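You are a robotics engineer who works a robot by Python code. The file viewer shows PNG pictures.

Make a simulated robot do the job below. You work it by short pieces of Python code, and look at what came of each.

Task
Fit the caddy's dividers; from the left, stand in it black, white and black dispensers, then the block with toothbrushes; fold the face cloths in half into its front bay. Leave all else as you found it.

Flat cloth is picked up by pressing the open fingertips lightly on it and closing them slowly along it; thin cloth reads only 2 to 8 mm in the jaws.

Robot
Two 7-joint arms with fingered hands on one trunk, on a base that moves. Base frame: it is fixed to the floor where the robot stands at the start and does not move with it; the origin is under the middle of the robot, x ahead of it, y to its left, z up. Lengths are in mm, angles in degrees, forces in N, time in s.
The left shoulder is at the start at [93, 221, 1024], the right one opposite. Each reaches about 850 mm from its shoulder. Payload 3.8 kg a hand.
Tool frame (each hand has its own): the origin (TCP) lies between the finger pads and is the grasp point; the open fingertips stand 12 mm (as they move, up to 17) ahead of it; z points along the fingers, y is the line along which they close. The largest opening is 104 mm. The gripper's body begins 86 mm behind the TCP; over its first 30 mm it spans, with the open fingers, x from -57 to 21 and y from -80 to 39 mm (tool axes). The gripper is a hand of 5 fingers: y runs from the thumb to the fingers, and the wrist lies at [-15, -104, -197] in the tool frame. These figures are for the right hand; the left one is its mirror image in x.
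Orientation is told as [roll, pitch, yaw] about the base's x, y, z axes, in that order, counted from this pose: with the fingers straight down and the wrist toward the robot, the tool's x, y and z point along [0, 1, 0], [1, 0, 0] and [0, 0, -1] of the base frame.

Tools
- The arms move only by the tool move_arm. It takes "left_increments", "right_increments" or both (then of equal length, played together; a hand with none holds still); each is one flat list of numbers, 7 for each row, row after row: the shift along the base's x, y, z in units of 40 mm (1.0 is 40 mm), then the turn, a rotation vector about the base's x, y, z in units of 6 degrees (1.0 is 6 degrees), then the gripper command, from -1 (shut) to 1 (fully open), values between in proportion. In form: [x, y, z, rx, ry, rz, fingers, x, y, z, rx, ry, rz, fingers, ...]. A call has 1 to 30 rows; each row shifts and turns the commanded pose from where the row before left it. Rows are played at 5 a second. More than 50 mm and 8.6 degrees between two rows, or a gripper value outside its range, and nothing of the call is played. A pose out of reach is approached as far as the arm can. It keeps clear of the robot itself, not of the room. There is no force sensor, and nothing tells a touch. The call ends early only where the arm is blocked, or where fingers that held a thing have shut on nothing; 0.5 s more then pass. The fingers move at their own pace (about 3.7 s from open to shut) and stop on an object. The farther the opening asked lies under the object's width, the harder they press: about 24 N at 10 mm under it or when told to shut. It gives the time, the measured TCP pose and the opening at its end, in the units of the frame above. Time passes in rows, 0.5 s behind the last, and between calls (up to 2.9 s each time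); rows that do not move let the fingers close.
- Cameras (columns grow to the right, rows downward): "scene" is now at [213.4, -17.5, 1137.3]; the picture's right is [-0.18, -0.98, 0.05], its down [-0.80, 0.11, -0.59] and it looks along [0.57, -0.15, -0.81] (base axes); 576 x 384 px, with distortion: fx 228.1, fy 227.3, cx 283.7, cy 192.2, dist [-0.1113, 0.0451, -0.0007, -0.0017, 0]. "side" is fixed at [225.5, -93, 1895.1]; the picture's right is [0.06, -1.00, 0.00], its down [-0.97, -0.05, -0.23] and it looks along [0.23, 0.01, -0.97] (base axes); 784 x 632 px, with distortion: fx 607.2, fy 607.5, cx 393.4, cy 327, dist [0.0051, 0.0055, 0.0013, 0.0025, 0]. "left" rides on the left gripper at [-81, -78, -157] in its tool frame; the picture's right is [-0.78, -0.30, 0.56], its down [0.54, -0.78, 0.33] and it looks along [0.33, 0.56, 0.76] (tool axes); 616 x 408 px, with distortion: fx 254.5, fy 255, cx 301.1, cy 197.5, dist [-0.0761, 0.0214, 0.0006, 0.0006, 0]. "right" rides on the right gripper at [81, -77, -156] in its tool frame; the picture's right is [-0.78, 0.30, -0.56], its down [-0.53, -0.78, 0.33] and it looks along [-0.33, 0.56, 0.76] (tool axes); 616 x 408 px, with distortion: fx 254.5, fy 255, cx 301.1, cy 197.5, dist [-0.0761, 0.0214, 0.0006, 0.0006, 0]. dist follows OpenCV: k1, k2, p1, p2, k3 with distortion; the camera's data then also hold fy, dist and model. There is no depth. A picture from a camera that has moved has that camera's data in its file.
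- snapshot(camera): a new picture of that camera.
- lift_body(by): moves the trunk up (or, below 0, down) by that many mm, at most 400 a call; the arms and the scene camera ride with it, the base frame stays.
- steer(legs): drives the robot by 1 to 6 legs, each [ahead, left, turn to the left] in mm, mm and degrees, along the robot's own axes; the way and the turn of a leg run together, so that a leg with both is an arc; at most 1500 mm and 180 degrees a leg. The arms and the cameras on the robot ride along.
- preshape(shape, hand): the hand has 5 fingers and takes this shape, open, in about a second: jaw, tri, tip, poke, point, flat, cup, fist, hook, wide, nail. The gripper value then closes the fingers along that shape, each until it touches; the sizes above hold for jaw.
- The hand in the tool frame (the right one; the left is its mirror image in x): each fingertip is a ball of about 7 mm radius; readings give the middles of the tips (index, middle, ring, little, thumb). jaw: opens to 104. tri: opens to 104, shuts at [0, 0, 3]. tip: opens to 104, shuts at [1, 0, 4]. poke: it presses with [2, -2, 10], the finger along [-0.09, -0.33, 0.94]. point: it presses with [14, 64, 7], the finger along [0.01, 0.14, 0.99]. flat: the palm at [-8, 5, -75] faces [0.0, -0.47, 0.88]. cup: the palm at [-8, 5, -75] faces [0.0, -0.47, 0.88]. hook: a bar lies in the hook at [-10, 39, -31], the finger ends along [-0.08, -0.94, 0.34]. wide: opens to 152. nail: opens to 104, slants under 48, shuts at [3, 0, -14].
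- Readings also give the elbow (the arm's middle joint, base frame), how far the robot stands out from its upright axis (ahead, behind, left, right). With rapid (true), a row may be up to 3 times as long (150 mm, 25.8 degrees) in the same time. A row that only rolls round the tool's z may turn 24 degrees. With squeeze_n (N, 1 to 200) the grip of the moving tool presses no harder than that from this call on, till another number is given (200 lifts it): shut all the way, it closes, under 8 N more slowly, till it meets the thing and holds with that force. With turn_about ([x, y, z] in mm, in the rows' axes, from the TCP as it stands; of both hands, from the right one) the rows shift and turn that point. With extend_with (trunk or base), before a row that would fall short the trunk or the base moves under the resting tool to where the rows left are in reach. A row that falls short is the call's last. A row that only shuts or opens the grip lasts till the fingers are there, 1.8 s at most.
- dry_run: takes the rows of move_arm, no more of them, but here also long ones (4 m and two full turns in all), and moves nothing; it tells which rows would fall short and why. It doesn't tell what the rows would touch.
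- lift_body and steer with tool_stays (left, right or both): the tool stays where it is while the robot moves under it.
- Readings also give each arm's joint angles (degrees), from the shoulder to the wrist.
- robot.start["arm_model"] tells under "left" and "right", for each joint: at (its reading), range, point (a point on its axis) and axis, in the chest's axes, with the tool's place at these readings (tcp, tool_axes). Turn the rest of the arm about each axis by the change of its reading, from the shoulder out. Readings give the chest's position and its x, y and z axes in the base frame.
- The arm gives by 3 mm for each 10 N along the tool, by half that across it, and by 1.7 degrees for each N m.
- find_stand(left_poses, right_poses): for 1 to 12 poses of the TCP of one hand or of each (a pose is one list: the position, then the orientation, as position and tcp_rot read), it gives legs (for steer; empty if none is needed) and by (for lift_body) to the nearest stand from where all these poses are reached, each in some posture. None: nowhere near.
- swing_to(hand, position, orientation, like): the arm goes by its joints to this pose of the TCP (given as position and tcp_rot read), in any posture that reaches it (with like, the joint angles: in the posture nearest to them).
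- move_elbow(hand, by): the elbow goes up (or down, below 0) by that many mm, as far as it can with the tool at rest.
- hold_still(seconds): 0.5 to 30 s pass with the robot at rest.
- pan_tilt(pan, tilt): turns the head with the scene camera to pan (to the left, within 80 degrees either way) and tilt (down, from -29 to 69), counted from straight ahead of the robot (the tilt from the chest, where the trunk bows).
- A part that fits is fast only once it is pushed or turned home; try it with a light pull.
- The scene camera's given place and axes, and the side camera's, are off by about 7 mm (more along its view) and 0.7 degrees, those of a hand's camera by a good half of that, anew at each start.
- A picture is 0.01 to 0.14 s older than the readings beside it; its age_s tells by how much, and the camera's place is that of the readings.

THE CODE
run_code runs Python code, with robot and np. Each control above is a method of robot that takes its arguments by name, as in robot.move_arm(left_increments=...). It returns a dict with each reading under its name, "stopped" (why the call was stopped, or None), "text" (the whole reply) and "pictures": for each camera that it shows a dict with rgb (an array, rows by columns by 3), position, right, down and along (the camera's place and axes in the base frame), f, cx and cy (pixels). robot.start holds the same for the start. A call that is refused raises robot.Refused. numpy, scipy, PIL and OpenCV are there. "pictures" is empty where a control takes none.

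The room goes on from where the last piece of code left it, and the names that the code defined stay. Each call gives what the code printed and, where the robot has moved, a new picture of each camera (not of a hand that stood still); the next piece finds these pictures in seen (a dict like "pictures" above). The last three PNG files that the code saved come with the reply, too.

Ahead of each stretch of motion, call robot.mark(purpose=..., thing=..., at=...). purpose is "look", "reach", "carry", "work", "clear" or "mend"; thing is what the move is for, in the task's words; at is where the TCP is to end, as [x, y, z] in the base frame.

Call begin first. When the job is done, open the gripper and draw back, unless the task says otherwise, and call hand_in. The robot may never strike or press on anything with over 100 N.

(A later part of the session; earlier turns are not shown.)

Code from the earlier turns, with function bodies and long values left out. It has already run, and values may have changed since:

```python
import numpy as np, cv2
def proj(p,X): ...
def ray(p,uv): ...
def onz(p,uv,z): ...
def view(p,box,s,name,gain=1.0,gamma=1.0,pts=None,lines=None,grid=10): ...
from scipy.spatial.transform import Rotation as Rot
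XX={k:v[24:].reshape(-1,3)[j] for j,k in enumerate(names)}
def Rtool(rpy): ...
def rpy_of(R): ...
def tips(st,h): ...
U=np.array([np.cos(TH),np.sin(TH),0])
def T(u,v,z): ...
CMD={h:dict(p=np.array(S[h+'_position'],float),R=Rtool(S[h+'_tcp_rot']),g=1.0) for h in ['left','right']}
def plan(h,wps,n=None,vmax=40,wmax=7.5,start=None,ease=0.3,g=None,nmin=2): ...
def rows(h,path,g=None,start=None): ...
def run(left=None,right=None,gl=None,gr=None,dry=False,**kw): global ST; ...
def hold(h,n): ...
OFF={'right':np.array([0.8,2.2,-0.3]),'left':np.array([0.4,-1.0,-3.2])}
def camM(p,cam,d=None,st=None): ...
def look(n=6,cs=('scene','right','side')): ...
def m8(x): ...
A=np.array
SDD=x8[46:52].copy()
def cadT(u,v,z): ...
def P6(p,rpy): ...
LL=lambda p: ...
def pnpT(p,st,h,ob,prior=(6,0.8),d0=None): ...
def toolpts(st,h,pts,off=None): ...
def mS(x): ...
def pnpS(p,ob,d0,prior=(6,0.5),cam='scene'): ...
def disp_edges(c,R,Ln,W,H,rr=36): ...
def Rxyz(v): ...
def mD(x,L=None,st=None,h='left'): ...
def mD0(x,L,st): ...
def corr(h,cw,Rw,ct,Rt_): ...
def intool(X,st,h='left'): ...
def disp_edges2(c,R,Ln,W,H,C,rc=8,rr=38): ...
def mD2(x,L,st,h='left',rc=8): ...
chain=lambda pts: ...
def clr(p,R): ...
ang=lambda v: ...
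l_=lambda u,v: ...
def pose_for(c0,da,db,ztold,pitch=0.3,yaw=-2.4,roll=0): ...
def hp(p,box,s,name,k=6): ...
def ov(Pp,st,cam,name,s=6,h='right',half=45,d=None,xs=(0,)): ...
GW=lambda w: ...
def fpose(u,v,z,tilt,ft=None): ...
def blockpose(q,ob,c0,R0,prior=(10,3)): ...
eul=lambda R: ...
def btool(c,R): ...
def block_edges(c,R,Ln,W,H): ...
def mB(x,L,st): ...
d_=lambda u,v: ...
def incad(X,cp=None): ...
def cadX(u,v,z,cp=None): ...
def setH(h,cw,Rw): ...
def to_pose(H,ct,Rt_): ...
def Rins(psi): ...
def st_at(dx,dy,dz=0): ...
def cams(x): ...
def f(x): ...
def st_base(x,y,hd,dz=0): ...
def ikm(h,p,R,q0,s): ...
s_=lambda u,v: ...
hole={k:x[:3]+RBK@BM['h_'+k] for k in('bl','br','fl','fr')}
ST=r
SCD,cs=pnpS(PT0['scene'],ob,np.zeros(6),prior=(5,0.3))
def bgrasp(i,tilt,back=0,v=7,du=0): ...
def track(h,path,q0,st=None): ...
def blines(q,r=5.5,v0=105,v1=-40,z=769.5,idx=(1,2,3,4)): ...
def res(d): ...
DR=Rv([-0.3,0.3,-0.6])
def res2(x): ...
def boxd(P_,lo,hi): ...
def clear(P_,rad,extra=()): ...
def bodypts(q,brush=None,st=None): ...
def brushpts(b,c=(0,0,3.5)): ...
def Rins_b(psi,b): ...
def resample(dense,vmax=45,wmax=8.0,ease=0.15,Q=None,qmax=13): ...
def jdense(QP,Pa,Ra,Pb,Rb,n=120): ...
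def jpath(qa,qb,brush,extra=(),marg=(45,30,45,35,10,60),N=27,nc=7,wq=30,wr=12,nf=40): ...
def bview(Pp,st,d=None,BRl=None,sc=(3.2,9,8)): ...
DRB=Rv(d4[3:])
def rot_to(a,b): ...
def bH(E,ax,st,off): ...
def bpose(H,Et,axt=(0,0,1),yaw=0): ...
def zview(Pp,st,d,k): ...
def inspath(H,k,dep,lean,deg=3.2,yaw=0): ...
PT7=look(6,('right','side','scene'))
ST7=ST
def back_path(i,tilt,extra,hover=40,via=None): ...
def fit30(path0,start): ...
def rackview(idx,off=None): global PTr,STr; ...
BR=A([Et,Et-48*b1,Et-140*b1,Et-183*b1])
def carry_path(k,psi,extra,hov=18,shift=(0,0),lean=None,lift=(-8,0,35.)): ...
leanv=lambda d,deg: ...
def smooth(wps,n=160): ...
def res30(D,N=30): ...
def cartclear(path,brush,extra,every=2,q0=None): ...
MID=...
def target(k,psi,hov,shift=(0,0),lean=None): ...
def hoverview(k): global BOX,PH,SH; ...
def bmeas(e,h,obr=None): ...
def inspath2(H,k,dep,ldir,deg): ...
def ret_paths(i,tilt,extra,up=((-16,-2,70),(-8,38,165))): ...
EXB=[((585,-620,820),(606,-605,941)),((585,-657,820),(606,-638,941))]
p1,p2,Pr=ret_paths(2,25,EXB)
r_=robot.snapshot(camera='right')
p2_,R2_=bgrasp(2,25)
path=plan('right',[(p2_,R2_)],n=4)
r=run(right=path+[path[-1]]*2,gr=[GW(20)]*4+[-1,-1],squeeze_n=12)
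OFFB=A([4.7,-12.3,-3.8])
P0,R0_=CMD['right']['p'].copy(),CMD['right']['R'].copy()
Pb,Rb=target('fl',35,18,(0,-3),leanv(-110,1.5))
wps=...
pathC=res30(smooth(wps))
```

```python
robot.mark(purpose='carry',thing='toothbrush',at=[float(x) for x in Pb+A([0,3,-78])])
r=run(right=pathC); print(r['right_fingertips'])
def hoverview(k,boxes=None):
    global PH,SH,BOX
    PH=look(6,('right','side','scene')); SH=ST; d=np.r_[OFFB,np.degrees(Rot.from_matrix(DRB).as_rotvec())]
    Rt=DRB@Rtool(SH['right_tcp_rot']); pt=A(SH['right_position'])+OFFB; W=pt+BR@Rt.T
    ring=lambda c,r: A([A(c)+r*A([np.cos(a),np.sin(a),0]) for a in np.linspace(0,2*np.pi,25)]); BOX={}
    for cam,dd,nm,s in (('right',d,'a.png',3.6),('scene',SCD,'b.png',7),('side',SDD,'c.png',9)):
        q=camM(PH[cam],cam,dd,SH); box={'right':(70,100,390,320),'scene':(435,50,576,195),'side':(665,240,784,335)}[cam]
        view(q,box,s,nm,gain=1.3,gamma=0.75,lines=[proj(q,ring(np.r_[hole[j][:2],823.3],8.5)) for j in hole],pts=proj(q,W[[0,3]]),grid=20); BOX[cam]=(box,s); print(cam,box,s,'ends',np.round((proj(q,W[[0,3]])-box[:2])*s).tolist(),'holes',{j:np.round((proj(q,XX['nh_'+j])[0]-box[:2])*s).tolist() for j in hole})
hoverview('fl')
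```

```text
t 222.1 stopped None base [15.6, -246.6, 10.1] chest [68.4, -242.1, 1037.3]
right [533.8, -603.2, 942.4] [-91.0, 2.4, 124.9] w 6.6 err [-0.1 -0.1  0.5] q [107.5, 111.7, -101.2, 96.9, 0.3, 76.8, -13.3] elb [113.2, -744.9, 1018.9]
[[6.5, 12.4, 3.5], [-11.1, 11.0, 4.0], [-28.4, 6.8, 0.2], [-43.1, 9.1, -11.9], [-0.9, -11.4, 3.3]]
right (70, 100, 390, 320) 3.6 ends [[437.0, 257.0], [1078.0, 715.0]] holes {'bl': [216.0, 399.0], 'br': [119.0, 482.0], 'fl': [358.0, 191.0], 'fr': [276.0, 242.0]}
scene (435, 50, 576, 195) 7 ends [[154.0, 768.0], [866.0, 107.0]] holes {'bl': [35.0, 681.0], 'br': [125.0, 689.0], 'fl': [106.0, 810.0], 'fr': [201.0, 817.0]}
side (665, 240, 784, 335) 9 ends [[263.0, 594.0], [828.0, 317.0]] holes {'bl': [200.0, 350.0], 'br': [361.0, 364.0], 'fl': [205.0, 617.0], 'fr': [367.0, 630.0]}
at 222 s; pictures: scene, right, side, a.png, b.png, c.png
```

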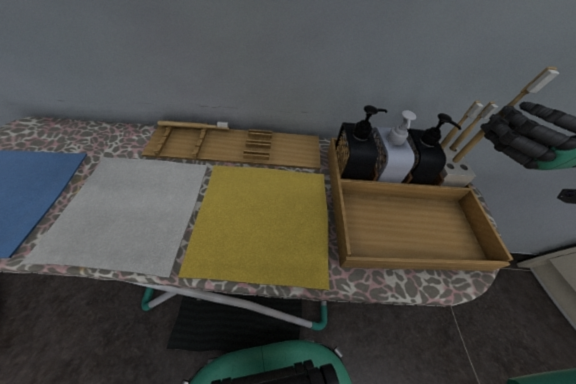

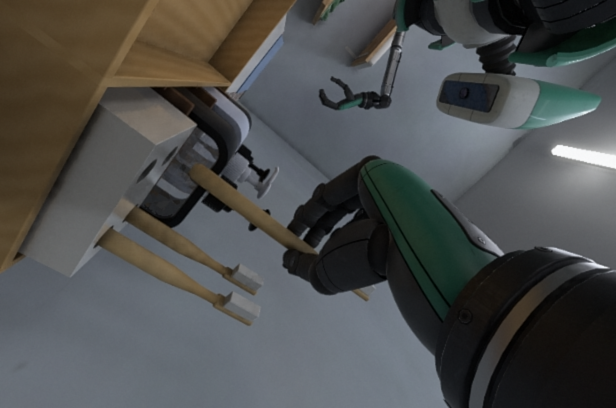

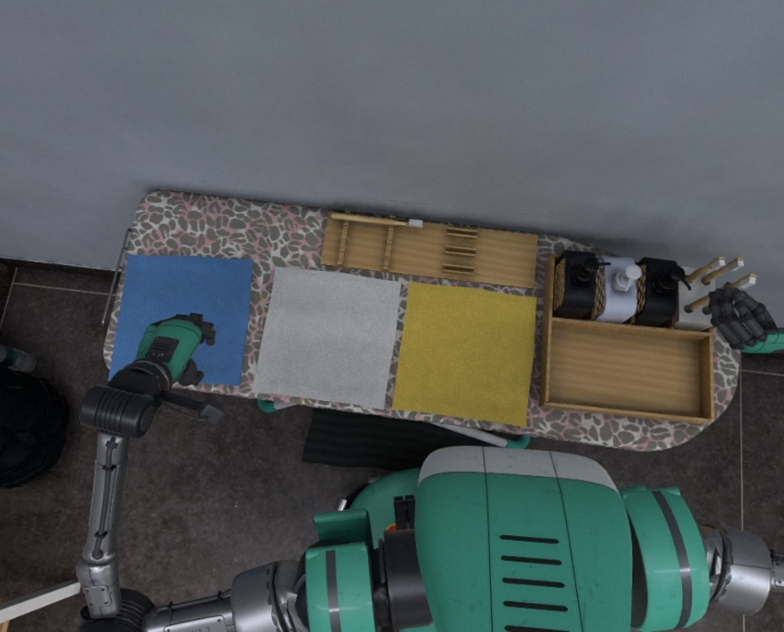

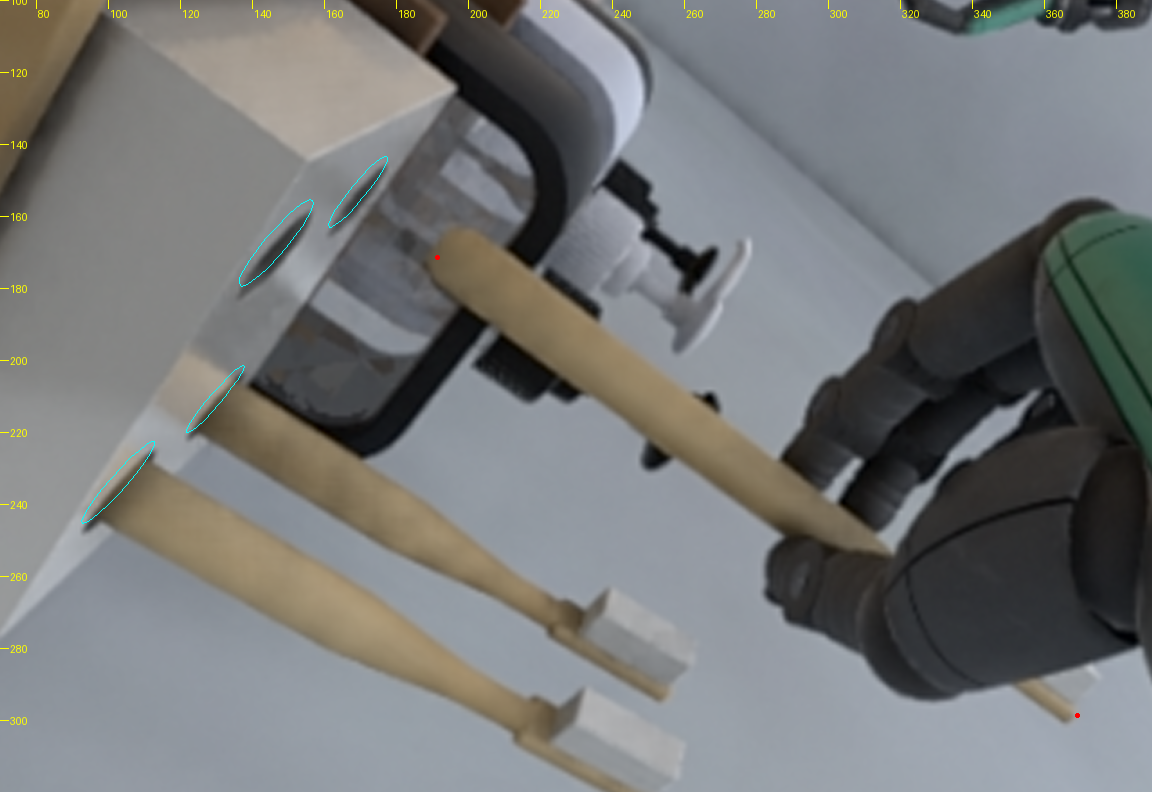

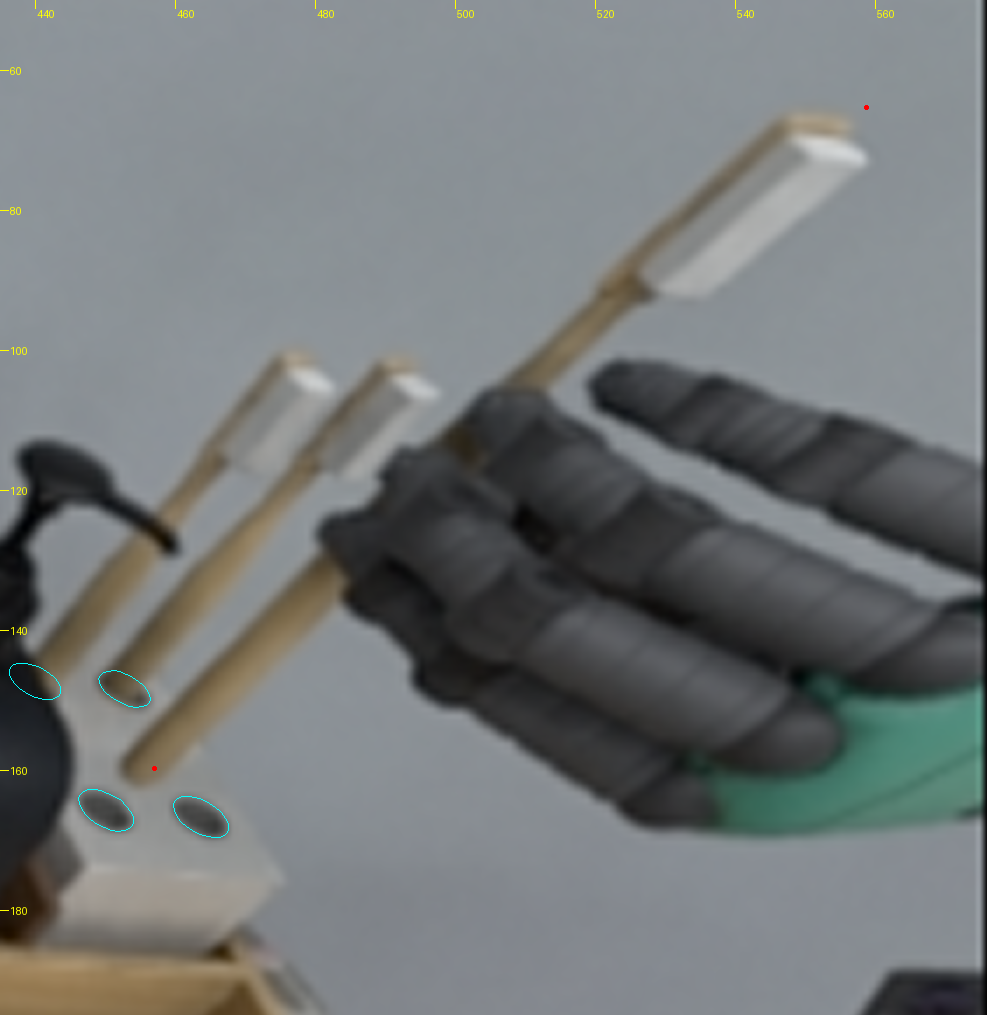

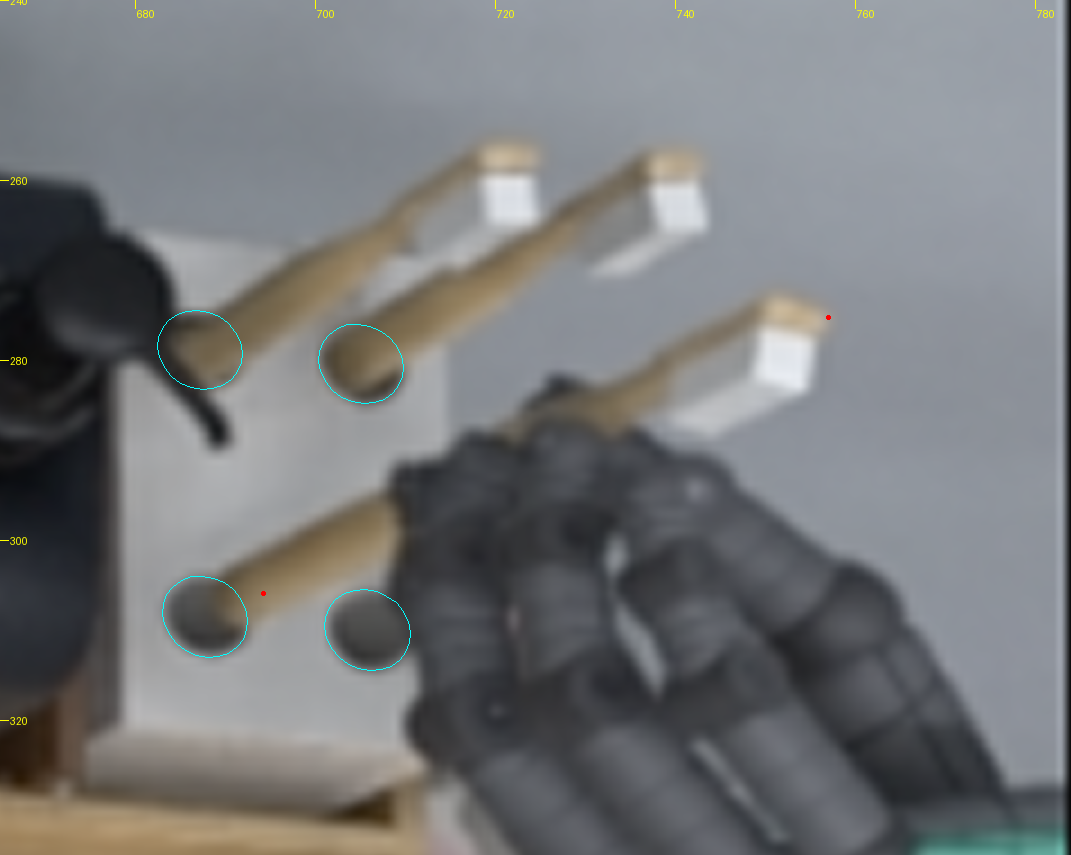

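```python
HB=bmeas(dict(right=(443,246),scene=(141,768),side=(240,599)),dict(right=(1074,712),scene=(817,124),side=(790,312)),dict(nh_fr=(279,246),nh_fl=(361,194),nB_fr=(306,160),nB_fl=(456,90)))
w=inspath2(HB,'fl',62,0,0.8)
path=plan('right',w[:1],n=2,ease=0)+plan('right',w[1:],n=6,start=dict(p=w[0][0],R=w[0][1]))
print([np.round(p[0],1).tolist() for p in path],rpy_of(path[-1][1]))
Rt=DRB@path[-1][1]; pt=path[-1][0]+HB['off']; print('camera at',pt+Rt@A([81,-77,-156]),'wrist',pt+Rt@A([-15,-104,-197]))
qd=camM(PH['side'],'side',SDD); print('board right edge',[np.round(onz(qd,u,747)).tolist() for u in [(741,345),(741,375),(735,410)]])
```

```text
d [2.45, -14.39, -4.11, -0.25, -0.36, -0.51] {'nh_fr': [-0.2, 0.8], 'nh_fl': [-0.3, 0.9], 'nB_fr': [0.7, -0.8], 'nB_fl': [-0.1, -0.7]}
end [ 542.3 -608.4  841.2] [array([0.4, 0.9]), array([-0.1,  0.5]), array([-0.1, -0.2])]
head [ 541.7 -614.1 1023.9] [array([-3.1, -2.5]), array([ 2.7, -1.7]), array([1.2, 0.4])] 182.74865293920215
lean [-0.2 -1.8]
[[535.3, -602.5, 935.9], [536.7, -601.9, 929.8], [536.7, -601.9, 925.4], [536.5, -601.9, 912.2], [536.3, -601.9, 896.3], [536.1, -601.9, 880.4], [535.9, -601.9, 867.2], [535.8, -601.9, 862.8]] [-89.2   3.3 125. ]
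camera at [ 457.1 -773.1  783.7] wrist [ 436.3 -813.6  881.4]
board right edge [[499.0, -744.0, 747.0], [441.0, -740.0, 747.0], [374.0, -724.0, 747.0]]
at 222 s; pictures: none, as the robot has not moved
```

```python
r=run(right=path); print(r['right_fingertips'])
PT6=look(4,('right','scene')); qs=camM(PT6['scene'],'scene',SCD); view(qs,(410,70,550,210),7,'b.png',gain=1.3,gamma=0.75,grid=20)
EXB=[((585,-620,820),(606,-605,941)),((585,-657,820),(606,-638,941)),((529,-618,820),(550,-603,941))]
p1,p2,Pr=ret_paths(1,30,EXB,up=((-14,-4,70),(0,30,165)))
```

```text
t 224.0 stopped None base [15.6, -246.6, 10.1] chest [68.4, -242.1, 1037.3]
right [536.1, -601.9, 863.2] [-89.3, 3.3, 125.1] w 6.6 err [ 0.3 -0.   0.4] q [103.7, 106.6, -110.6, 92.4, 3.1, 76.6, -26.0] elb [136.9, -747.0, 1019.1]
[[6.5, 12.4, 3.5], [-11.1, 11.0, 4.0], [-28.4, 6.8, 0.2], [-43.1, 9.1, -11.9], [-0.9, -11.4, 3.3]]
30
0 [ 541. -614.  859.] [-89.   3. 125.] [104, 107, -111, 92, 3, 76, -26] 0.0 [136.   7.  -0.  37.  18. 287.  27.  26.  -9.]
2 [ 523. -626.  865.] [-89.   3. 125.] [103, 110, -109, 93, 2, 79, -25] 0.0 [152.  13.  17.  43.  30. 284.  46.  43.  -5.]
4 [ 515. -632.  877.] [-89.   3. 125.] [103, 112, -107, 94, 1, 80, -23] 0.0 [160.  25.  26.  55.  44. 283.  54.  51.   2.]
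6 [ 506. -635.  908.] [-89.   3. 125.] [103, 116, -102, 97, 0, 80, -18] 0.0 [169.  56.  34.  86.  75. 280.  63.  59.  10.]
8 [ 503. -632.  971.] [-89.   3. 125.] [103, 119, -92, 100, -1, 80, -8] 0.0 [172. 119.  53. 125. 133. 276.  72.  69.  28.]
10 [ 520. -594. 1045.] [-89.   3. 125.] [104, 117, -81, 105, -2, 74, 5] 0.0 [157. 192. 111. 163. 163. 259. 110. 108.  93.]
12 [ 573. -531. 1073.] [-88.  -0. 121.] [103, 108, -75, 109, -3, 57, 14] 0.0 [110. 218.  99. 173. 150. 249. 106.  95.  69.]
14 [ 607. -451. 1079.] [-87.  -7. 117.] [102, 100, -74, 116, -4, 37, 22] 0.0 [ 82. 219.  49. 174. 147. 240.  81.  92.  41.]
16 [ 621. -364. 1080.] [-84. -18. 112.] [102, 90, -74, 123, -5, 15, 31] 0.0 [ 74. 217.  48. 172. 181. 211. 136. 150. 111.]
18 [ 622. -283. 1054.] [-75. -29. 103.] [115, 77, -91, 129, -4, -10, 41] 0.0 [ 78. 206.  53. 161. 235. 160. 183. 207. 159.]
20 [ 622. -218. 1018.] [-61. -37.  89.] [111, 63, -91, 130, 0, -32, 48] 0.0 [ 78. 197.  71. 155. 273. 142. 243. 271. 221.]
22 [ 622. -167.  982.] [-44. -41.  71.] [109, 49, -90, 126, 5, -49, 55] 0.0 [ 71. 196.  82. 183. 320. 133. 302. 331. 282.]
24 [ 622. -125.  945.] [-27. -40.  52.] [105, 37, -88, 119, 10, -63, 63] 0.0 [ 67. 175. 103. 188. 366. 129. 356. 387. 338.]
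26 [623. -91. 909.] [-14. -35.  34.] [102, 25, -86, 110, 15, -73, 70] 0.0 [ 65. 139. 135. 199. 412. 131. 407. 438. 391.]
28 [636. -59. 860.] [ -6. -31.  17.] [97, 12, -87, 96, 12, -82, 80] 0.0 [ 59.  92. 181. 206. 457. 139. 464. 495. 450.]
29 [651. -49. 841.] [ -3. -31.  10.] [95, 7, -87, 87, 11, -84, 84] 0.0 [ 47.  73. 199. 214. 474. 152. 484. 517. 473.]
30 [664. -42. 826.] [ -2. -30.   4.] [94, 3, -88, 80, 10, -85, 87] 0.0 [ 34.  58. 214. 221. 487. 164. 499. 532. 491.]
31 [674. -38. 816.] [ -0. -30.   0.] [93, -1, -88, 74, 9, -85, 89] 0.0 [ 24.  48. 226. 228. 496. 173. 509. 542. 503.]
32 [680. -35. 810.] [  0. -30.  -2.] [93, -3, -88, 70, 8, -84, 90] 0.0 [ 18.  42. 233. 232. 502. 179. 513. 546. 511.]
33 [682. -35. 808.] [  0. -30.  -3.] [93, -4, -88, 69, 8, -84, 91] 0.0 [ 16.  40. 234. 234. 504. 181. 514. 547. 513.]
every row is in reach
right fingertips at the last pose, as now bent (base frame): [[686.0, -27.0, 822.0], [685.0, -44.0, 821.0], [679.0, -61.0, 822.0], [674.0, -75.0, 834.0], [666.0, -32.0, 811.0]]
at 224 s; pictures: scene, right, side, b.png
```

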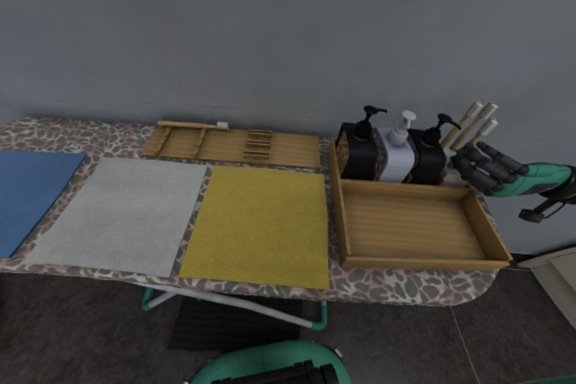

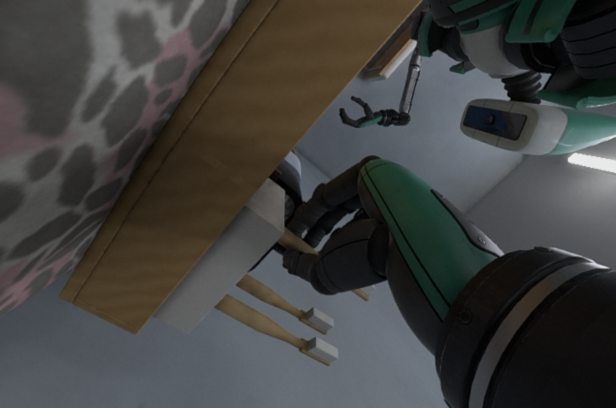

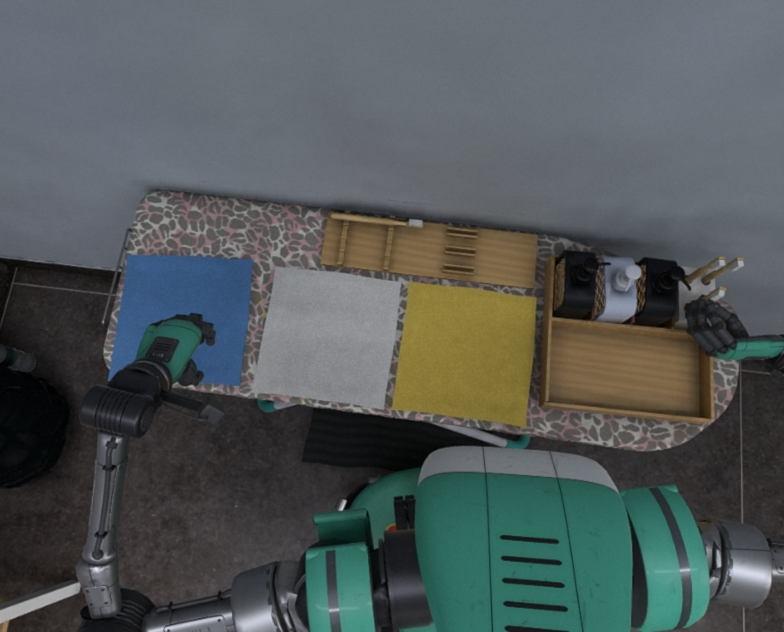

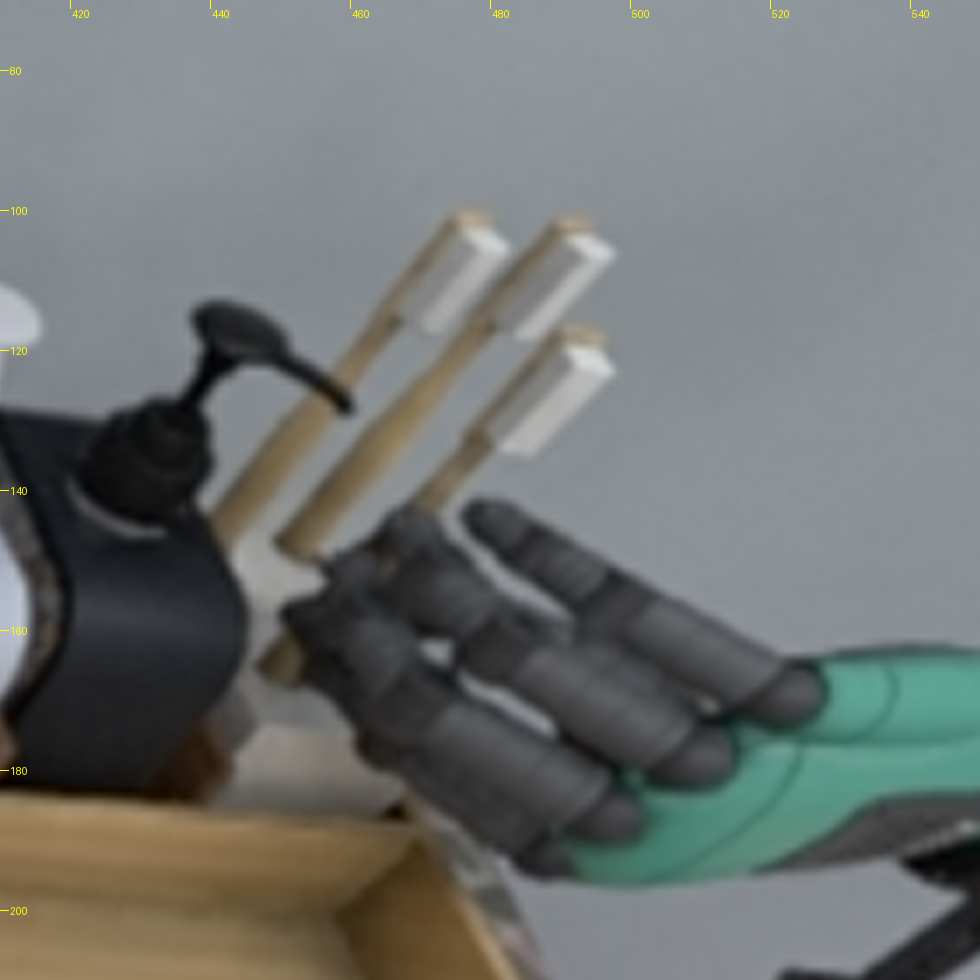

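```python
robot.mark(purpose='clear',thing='toothbrush',at=[float(x) for x in Pr])
r=run(right=p1,gr=GW(20)); assert not r['stopped']
robot.mark(purpose='reach',thing='toothbrush',at=[float(x) for x in bgrasp(1,30)[0]])
r=run(right=p2); rackview((1,)); print(r['right_fingertips'])
qd=camM(PTr['side'],'side',SDD)
Rt=DR@Rtool(STr['right_tcp_rot']); pt=A(STr['right_position'])+OFF['right']
view(qd,(320,180,440,270),9,'c.png',gain=1.5,gamma=0.75,lines=[proj(qd,[T(733,v,z) for v in (-80,100)]) for z in (747,800,830)],pts=proj(qd,tips(STr,'right')+OFF['right']))
```

```text
t 226.3 stopped None base [15.6, -246.6, 10.1] chest [68.7, -242.1, 1036.6]
right [511.0, -618.6, 877.8] [-89.2, 3.3, 125.1] w 20.5 err [-0.2  0.4  0.5] q [105.1, 112.2, -109.0, 94.3, 0.2, 79.7, -22.8] elb [109.0, -745.1, 1018.0]
t 232.9 stopped None base [15.6, -246.6, 10.1] chest [68.6, -241.9, 1037.5]
right [675.7, -31.6, 816.4] [0.3, -30.2, -3.3] w 20.5 err [-0.1  0.3 -0.4] q [96.9, -3.7, -93.5, 68.6, 14.0, -83.9, 94.5] elb [416.1, -357.0, 973.9]
[[5.3, 17.3, 3.9], [-11.0, 17.6, 4.1], [-26.6, 17.6, -0.3], [-43.4, 20.5, -12.2], [0.6, -18.4, 3.0]]
at 233 s; pictures: scene, right, side, a.png, c.png
```

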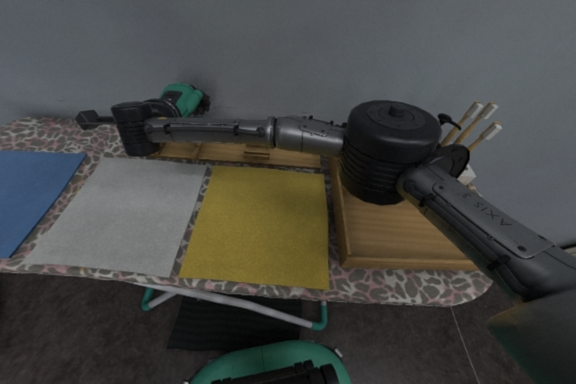

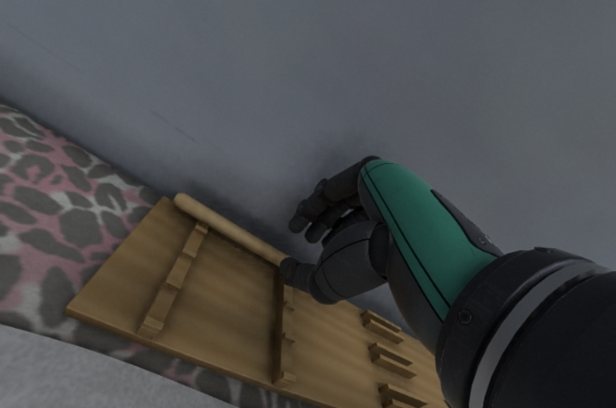

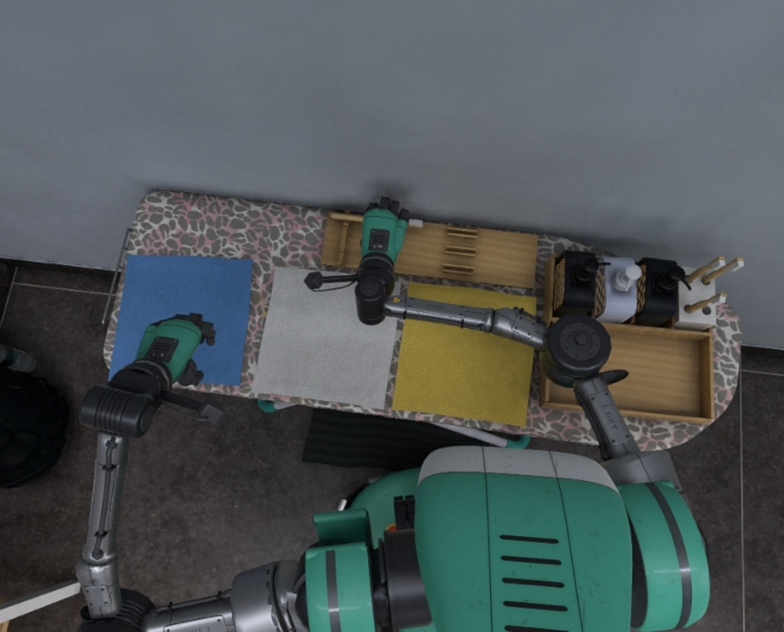

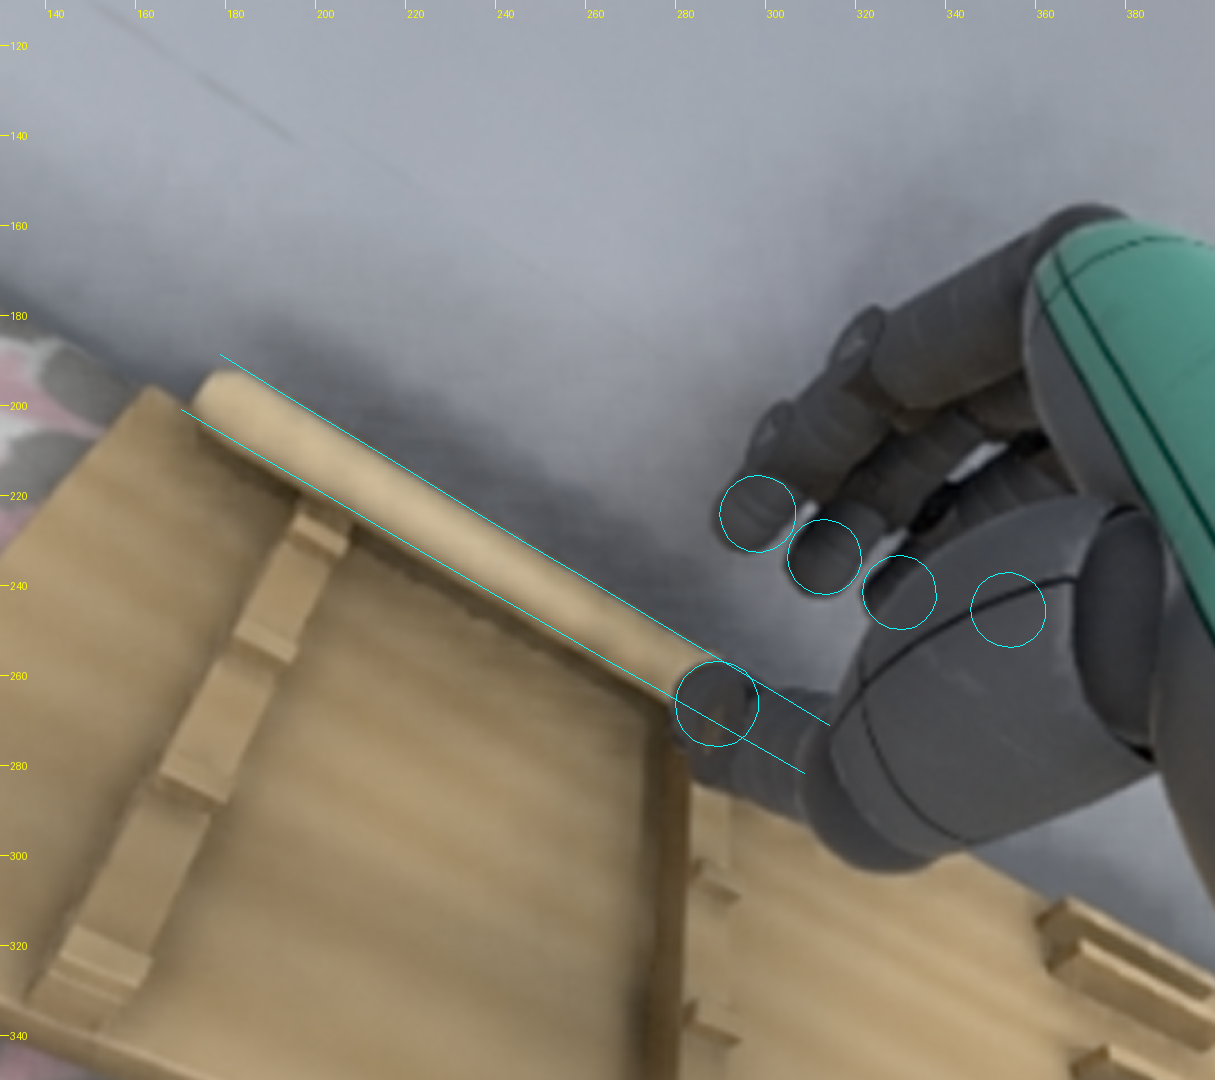

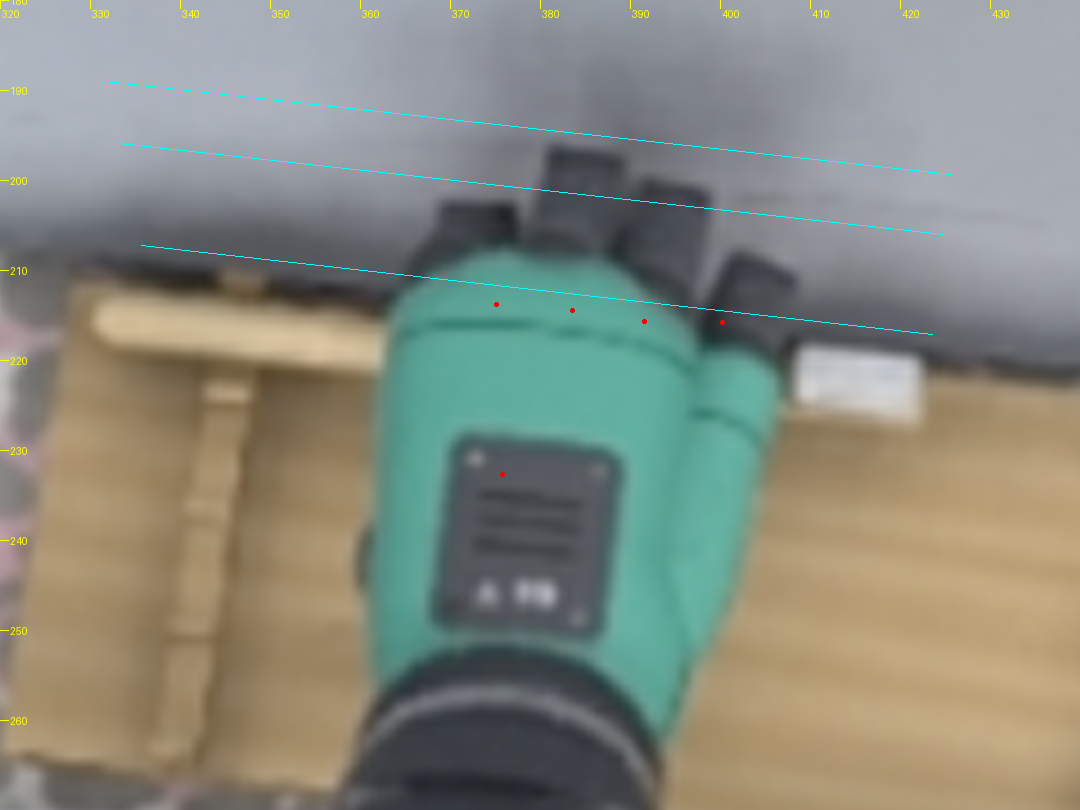

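```python
qh=camM(PTr['right'],'right',np.r_[OFF['right'],-0.3,0.3,-0.6],STr)
def onx(q,uv,x,Rt,pt):
    d=Rt.T@ray(q,uv); o=Rt.T@(q['position']-pt); return o+d*(x-o[0])/d[0]
for nm,u in (('PIP',(857,340)),('DIP',(770,428))):
    for x in (12,14,16): print(nm,x,np.round(onx(qh,(130+u[0]/4.5,110+u[1]/4.5),x,Rt,pt),1))
for nm,u,x in (('index',(478,202),7),('middle',(586,148),-12),('ring',(675,182),-30)):
    uv=(320+u[0]/9,180+u[1]/9); d=Rt.T@ray(qd,uv); o=Rt.T@(qd['position']-pt)
    print(nm,[ (np.round(o+d*(z-o[2])/d[2],1).tolist(), round((pt+Rt@(o+d*(z-o[2])/d[2]))@U,1)) for z in (-25,-35,-45)])
# profile from the earlier picture with the hand on its side (same opening)
Rt7=DRB@Rtool(ST7['right_tcp_rot']); pt7=A(ST7['right_position'])+A([4.5,-11.6,-3.6])
for cam,dd,nm,s in (('scene',SCD,'a.png',11),('side',SDD,'b.png',13)):
    q=camM(PT7[cam],cam,dd); L=[]
    for y in range(0,61,10): L.append(proj(q,pt7+A([[-12,y,z] for z in np.linspace(-70,10,8)])@Rt7.T))
    for z in range(-70,11,10): L.append(proj(q,pt7+A([[-12,y,z] for y in np.linspace(0,60,8)])@Rt7.T))
    c=proj(q,pt7+Rt7@A([-12,25,-30]))[0]; hw=int(500/s)
    view(q,(int(c[0]-hw),int(c[1]-hw),int(c[0]+hw),int(c[1]+hw)),s,nm,gain=2,gamma=0.7,lines=L,pts=proj(q,pt7+A([[-12,0,0],[-12,40,-30]])@Rt7.T))
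```

```text
PIP 12 [ 12.   41.8 -23. ]
PIP 14 [ 14.   38.4 -26.8]
PIP 16 [ 16.   34.9 -30.7]
DIP 12 [12.  30.5 -2. ]
DIP 14 [14.  27.4 -6.4]
DIP 16 [ 16.   24.2 -10.8]
index [([9.0, 40.9, -25.0], np.float64(706.1)), ([8.2, 41.9, -35.0], np.float64(701.9)), ([7.3, 42.8, -45.0], np.float64(697.7))]
middle [([-12.1, 54.3, -25.0], np.float64(717.6)), ([-12.8, 55.1, -35.0], np.float64(713.3)), ([-13.4, 56.0, -45.0], np.float64(709.0))]
ring [([-31.0, 49.5, -25.0], np.float64(713.3)), ([-31.6, 50.4, -35.0], np.float64(709.1)), ([-32.1, 51.3, -45.0], np.float64(704.9))]
at 233 s; pictures: a.png, b.png
```

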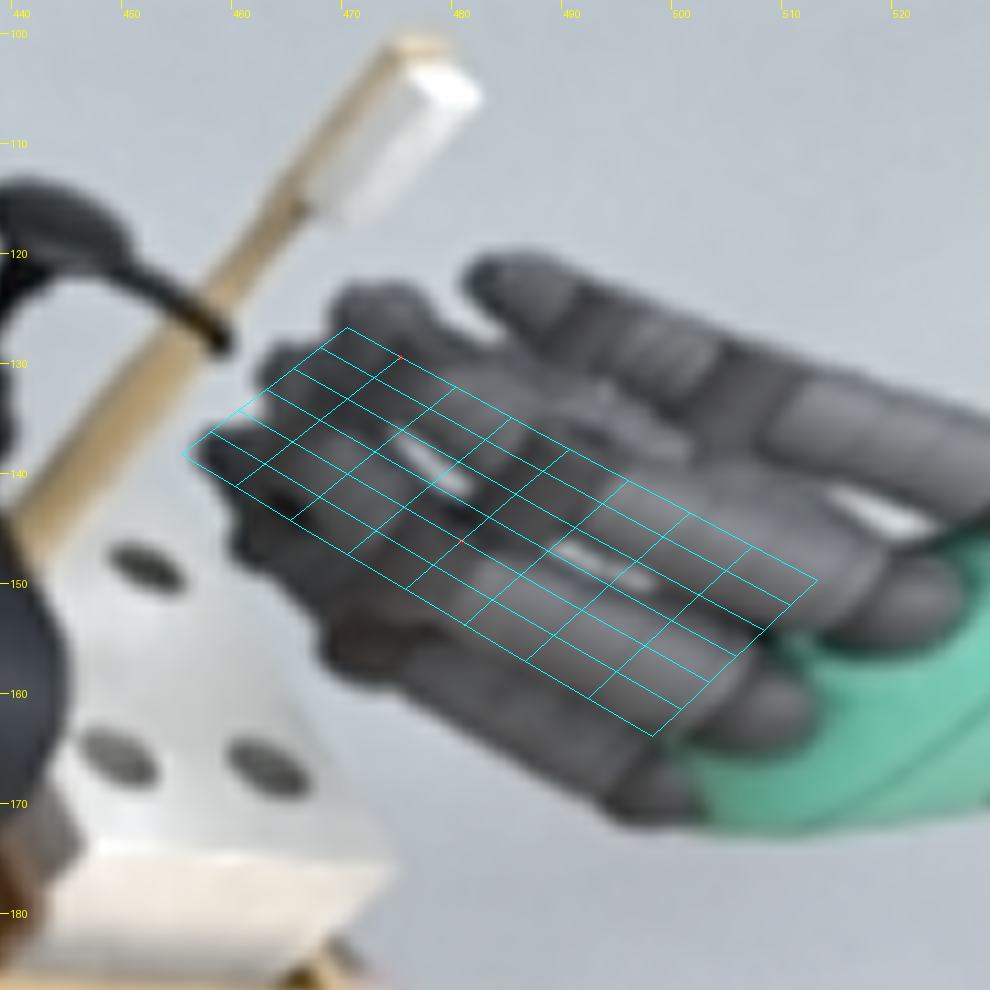

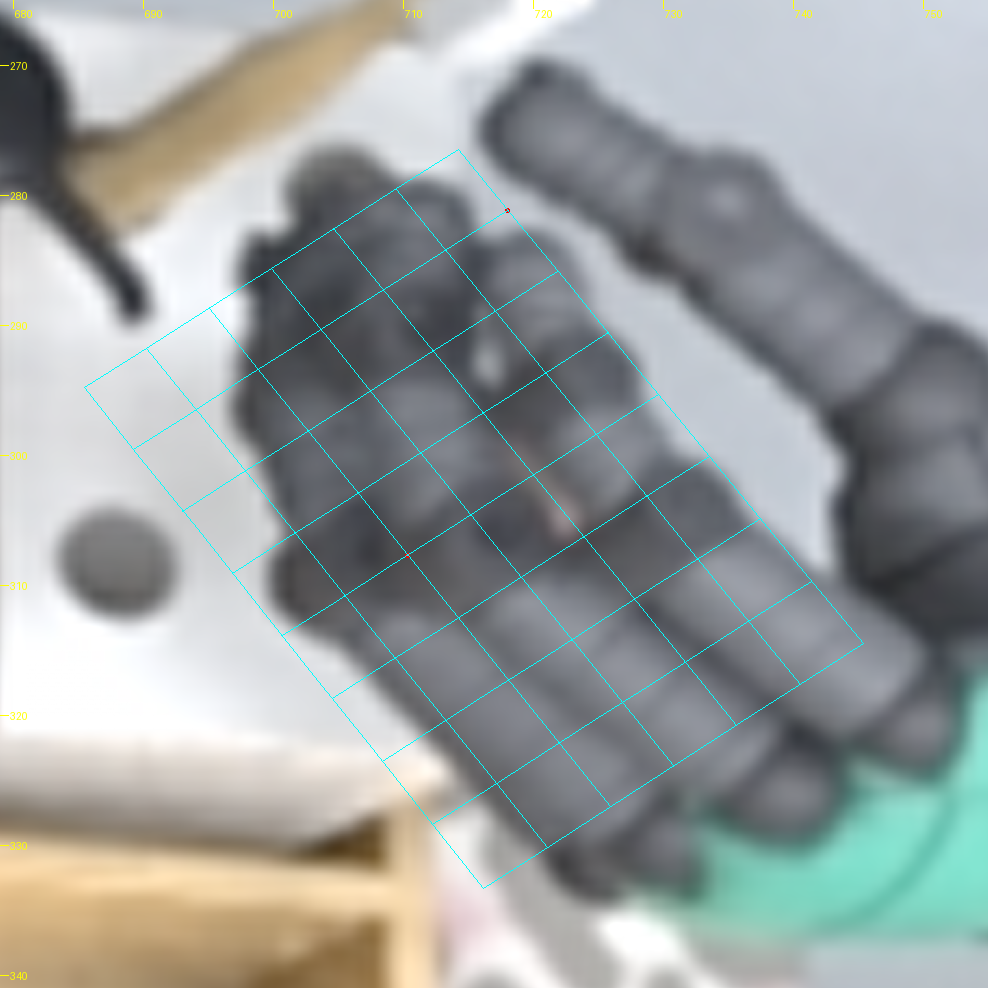

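```python
pa,Ra=bgrasp(1,39,back=20); pb_,Rb_=bgrasp(1,40)
robot.mark(purpose='reach',thing='toothbrush',at=[float(x) for x in pb_])
path=plan('right',[(pa,Ra),(pb_,Rb_)],n=6)
r=run(right=path,gr=GW(16.5)); print(r['right_fingertips']); rackview((1,))
qd=camM(PTr['side'],'side',SDD)
view(qd,(320,180,440,270),9,'c.png',gain=1.5,gamma=0.75,lines=[proj(qd,[T(733,v,z) for v in (-80,100)]) for z in (747,800,830)],pts=proj(qd,tips(STr,'right')+OFF['right']))
```

```text
t 234.6 stopped None base [15.6, -246.6, 10.1] chest [68.5, -241.9, 1036.7]
right [694.6, -32.7, 784.0] [0.4, -40.4, -3.2] w 16.6 err [-0.6  0.4  2.3] q [88.9, -5.8, -94.5, 62.2, -3.6, -80.8, 99.1] elb [403.0, -348.1, 934.0]
[[5.8, 15.8, 4.4], [-11.3, 15.2, 3.9], [-26.8, 16.5, -0.3], [-42.4, 18.1, -12.2], [-1.0, -13.3, 2.6]]
at 235 s; pictures: scene, right, side, a.png, c.png
```

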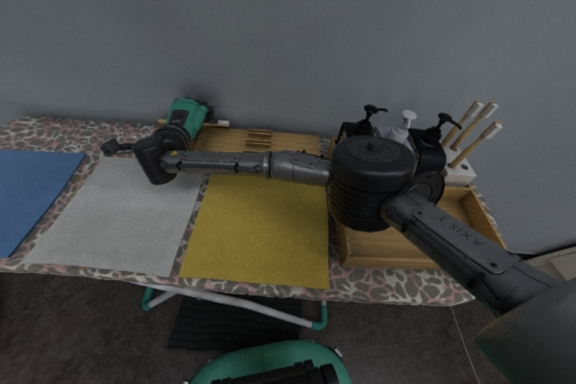

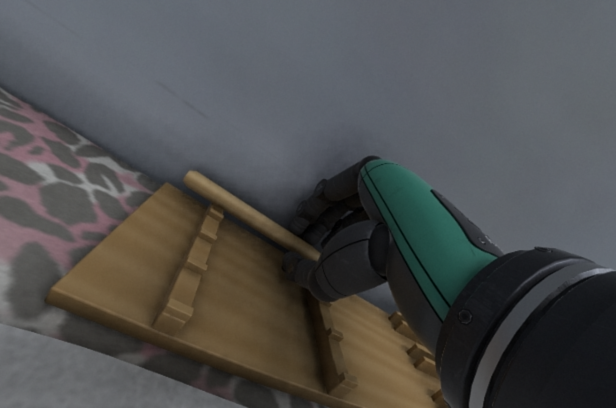

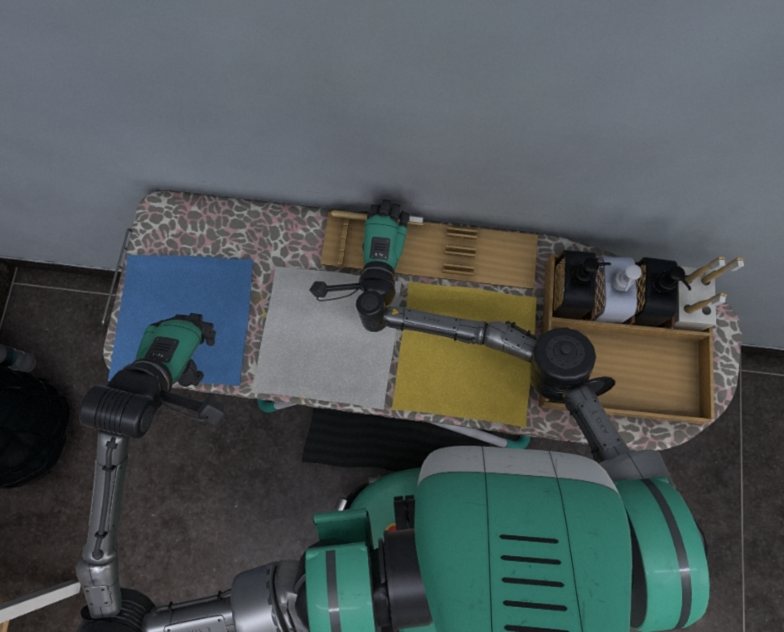

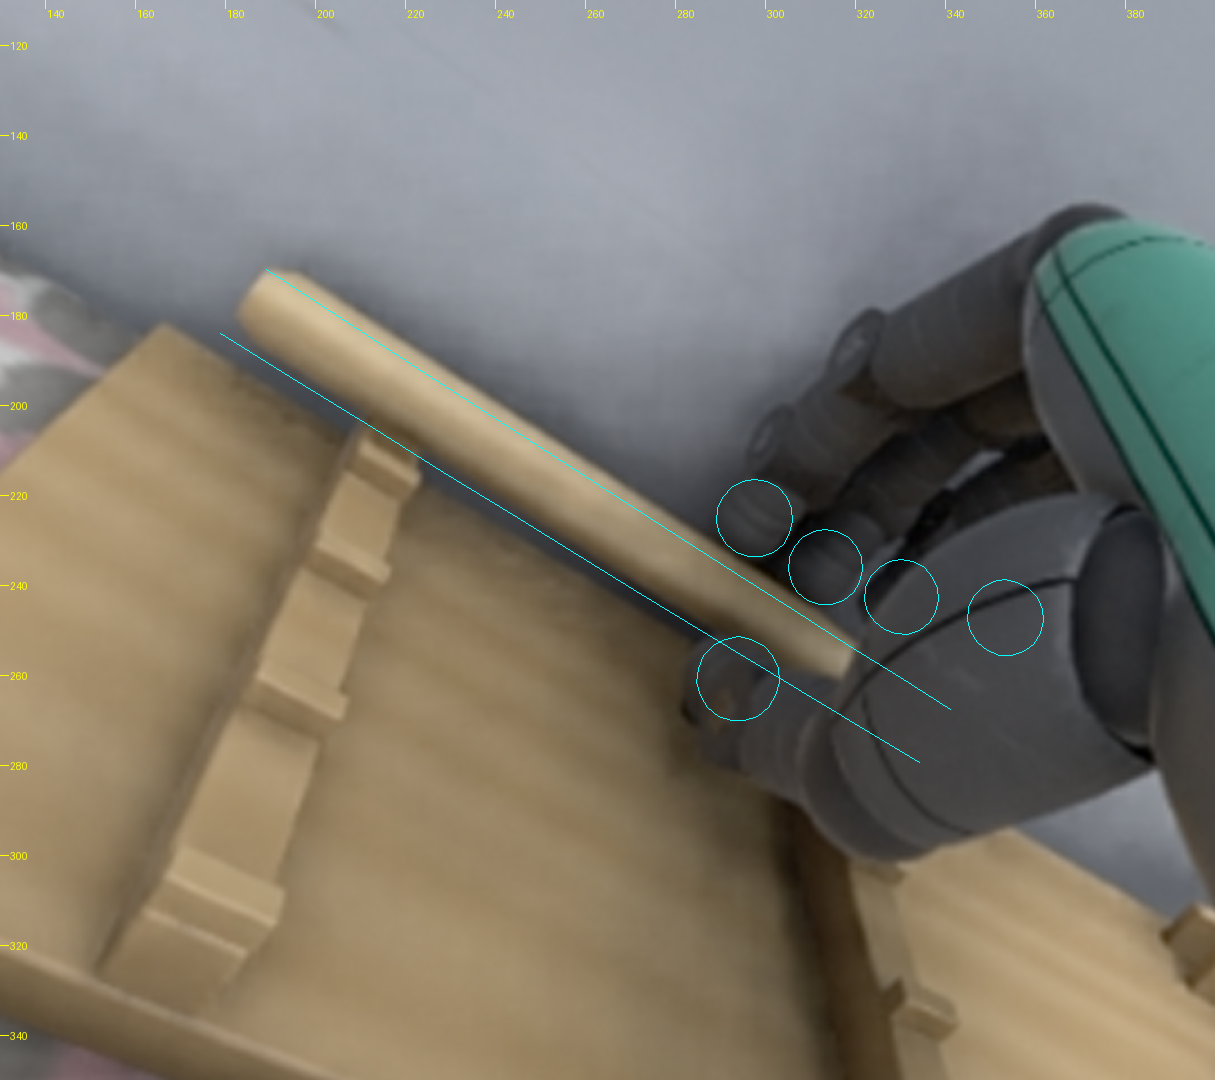

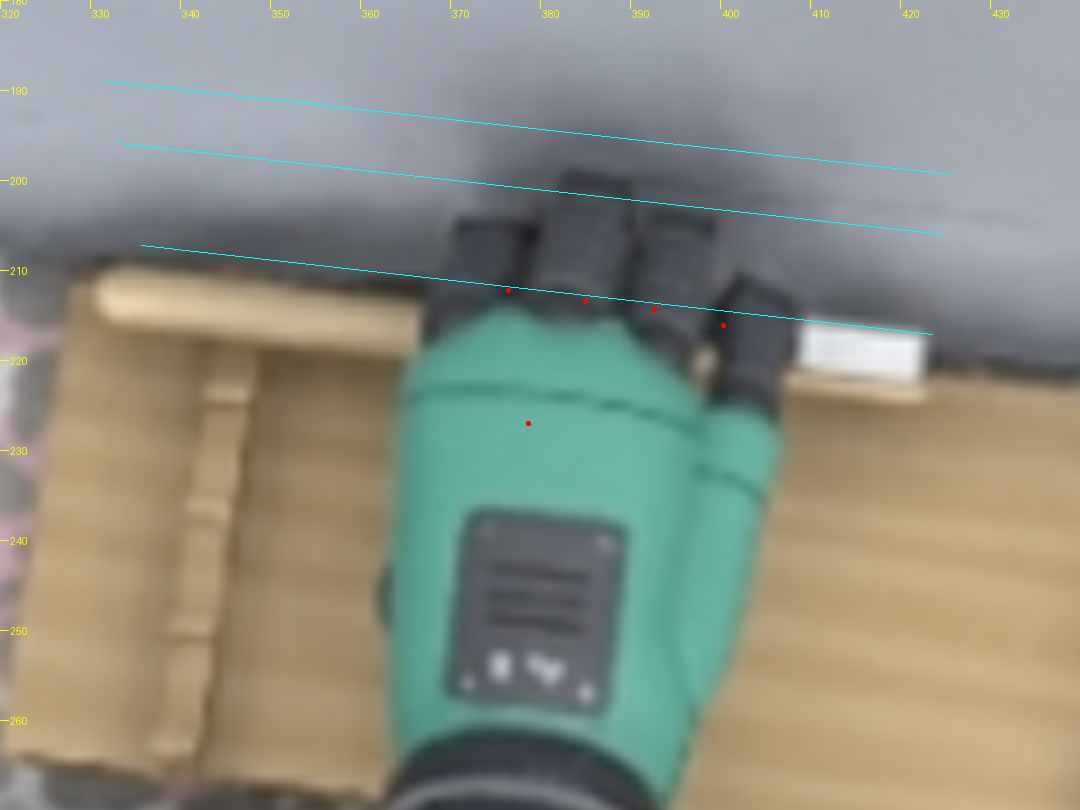

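```python
PTq=PTr; STq=STr
r=run(right=hold('right',2),gr=-1,squeeze_n=12); print(r['right_fingertips']); rackview((1,))
qd=camM(PTr['side'],'side',SDD)
view(qd,(320,180,440,270),9,'c.png',gain=1.5,gamma=0.75,lines=[proj(qd,[T(733,v,z) for v in (-80,100)]) for z in (747,800,830)],pts=proj(qd,tips(STr,'right')+OFF['right']))
```

```text
t 236.2 stopped None base [15.6, -246.6, 10.1] chest [68.8, -241.8, 1036.6]
right [695.7, -32.6, 783.9] [0.3, -40.5, -3.1] w 6.2 err [0.5 0.5 2.2] q [88.9, -5.8, -94.6, 62.1, -3.7, -80.7, 99.1] elb [403.0, -348.1, 934.0]
[[5.1, 11.6, 5.7], [-11.5, 12.1, 4.3], [-26.6, 8.2, -0.8], [-42.9, 7.6, -11.6], [-0.3, -10.1, 3.5]]
at 236 s; pictures: scene, right, side, a.png, c.png
```

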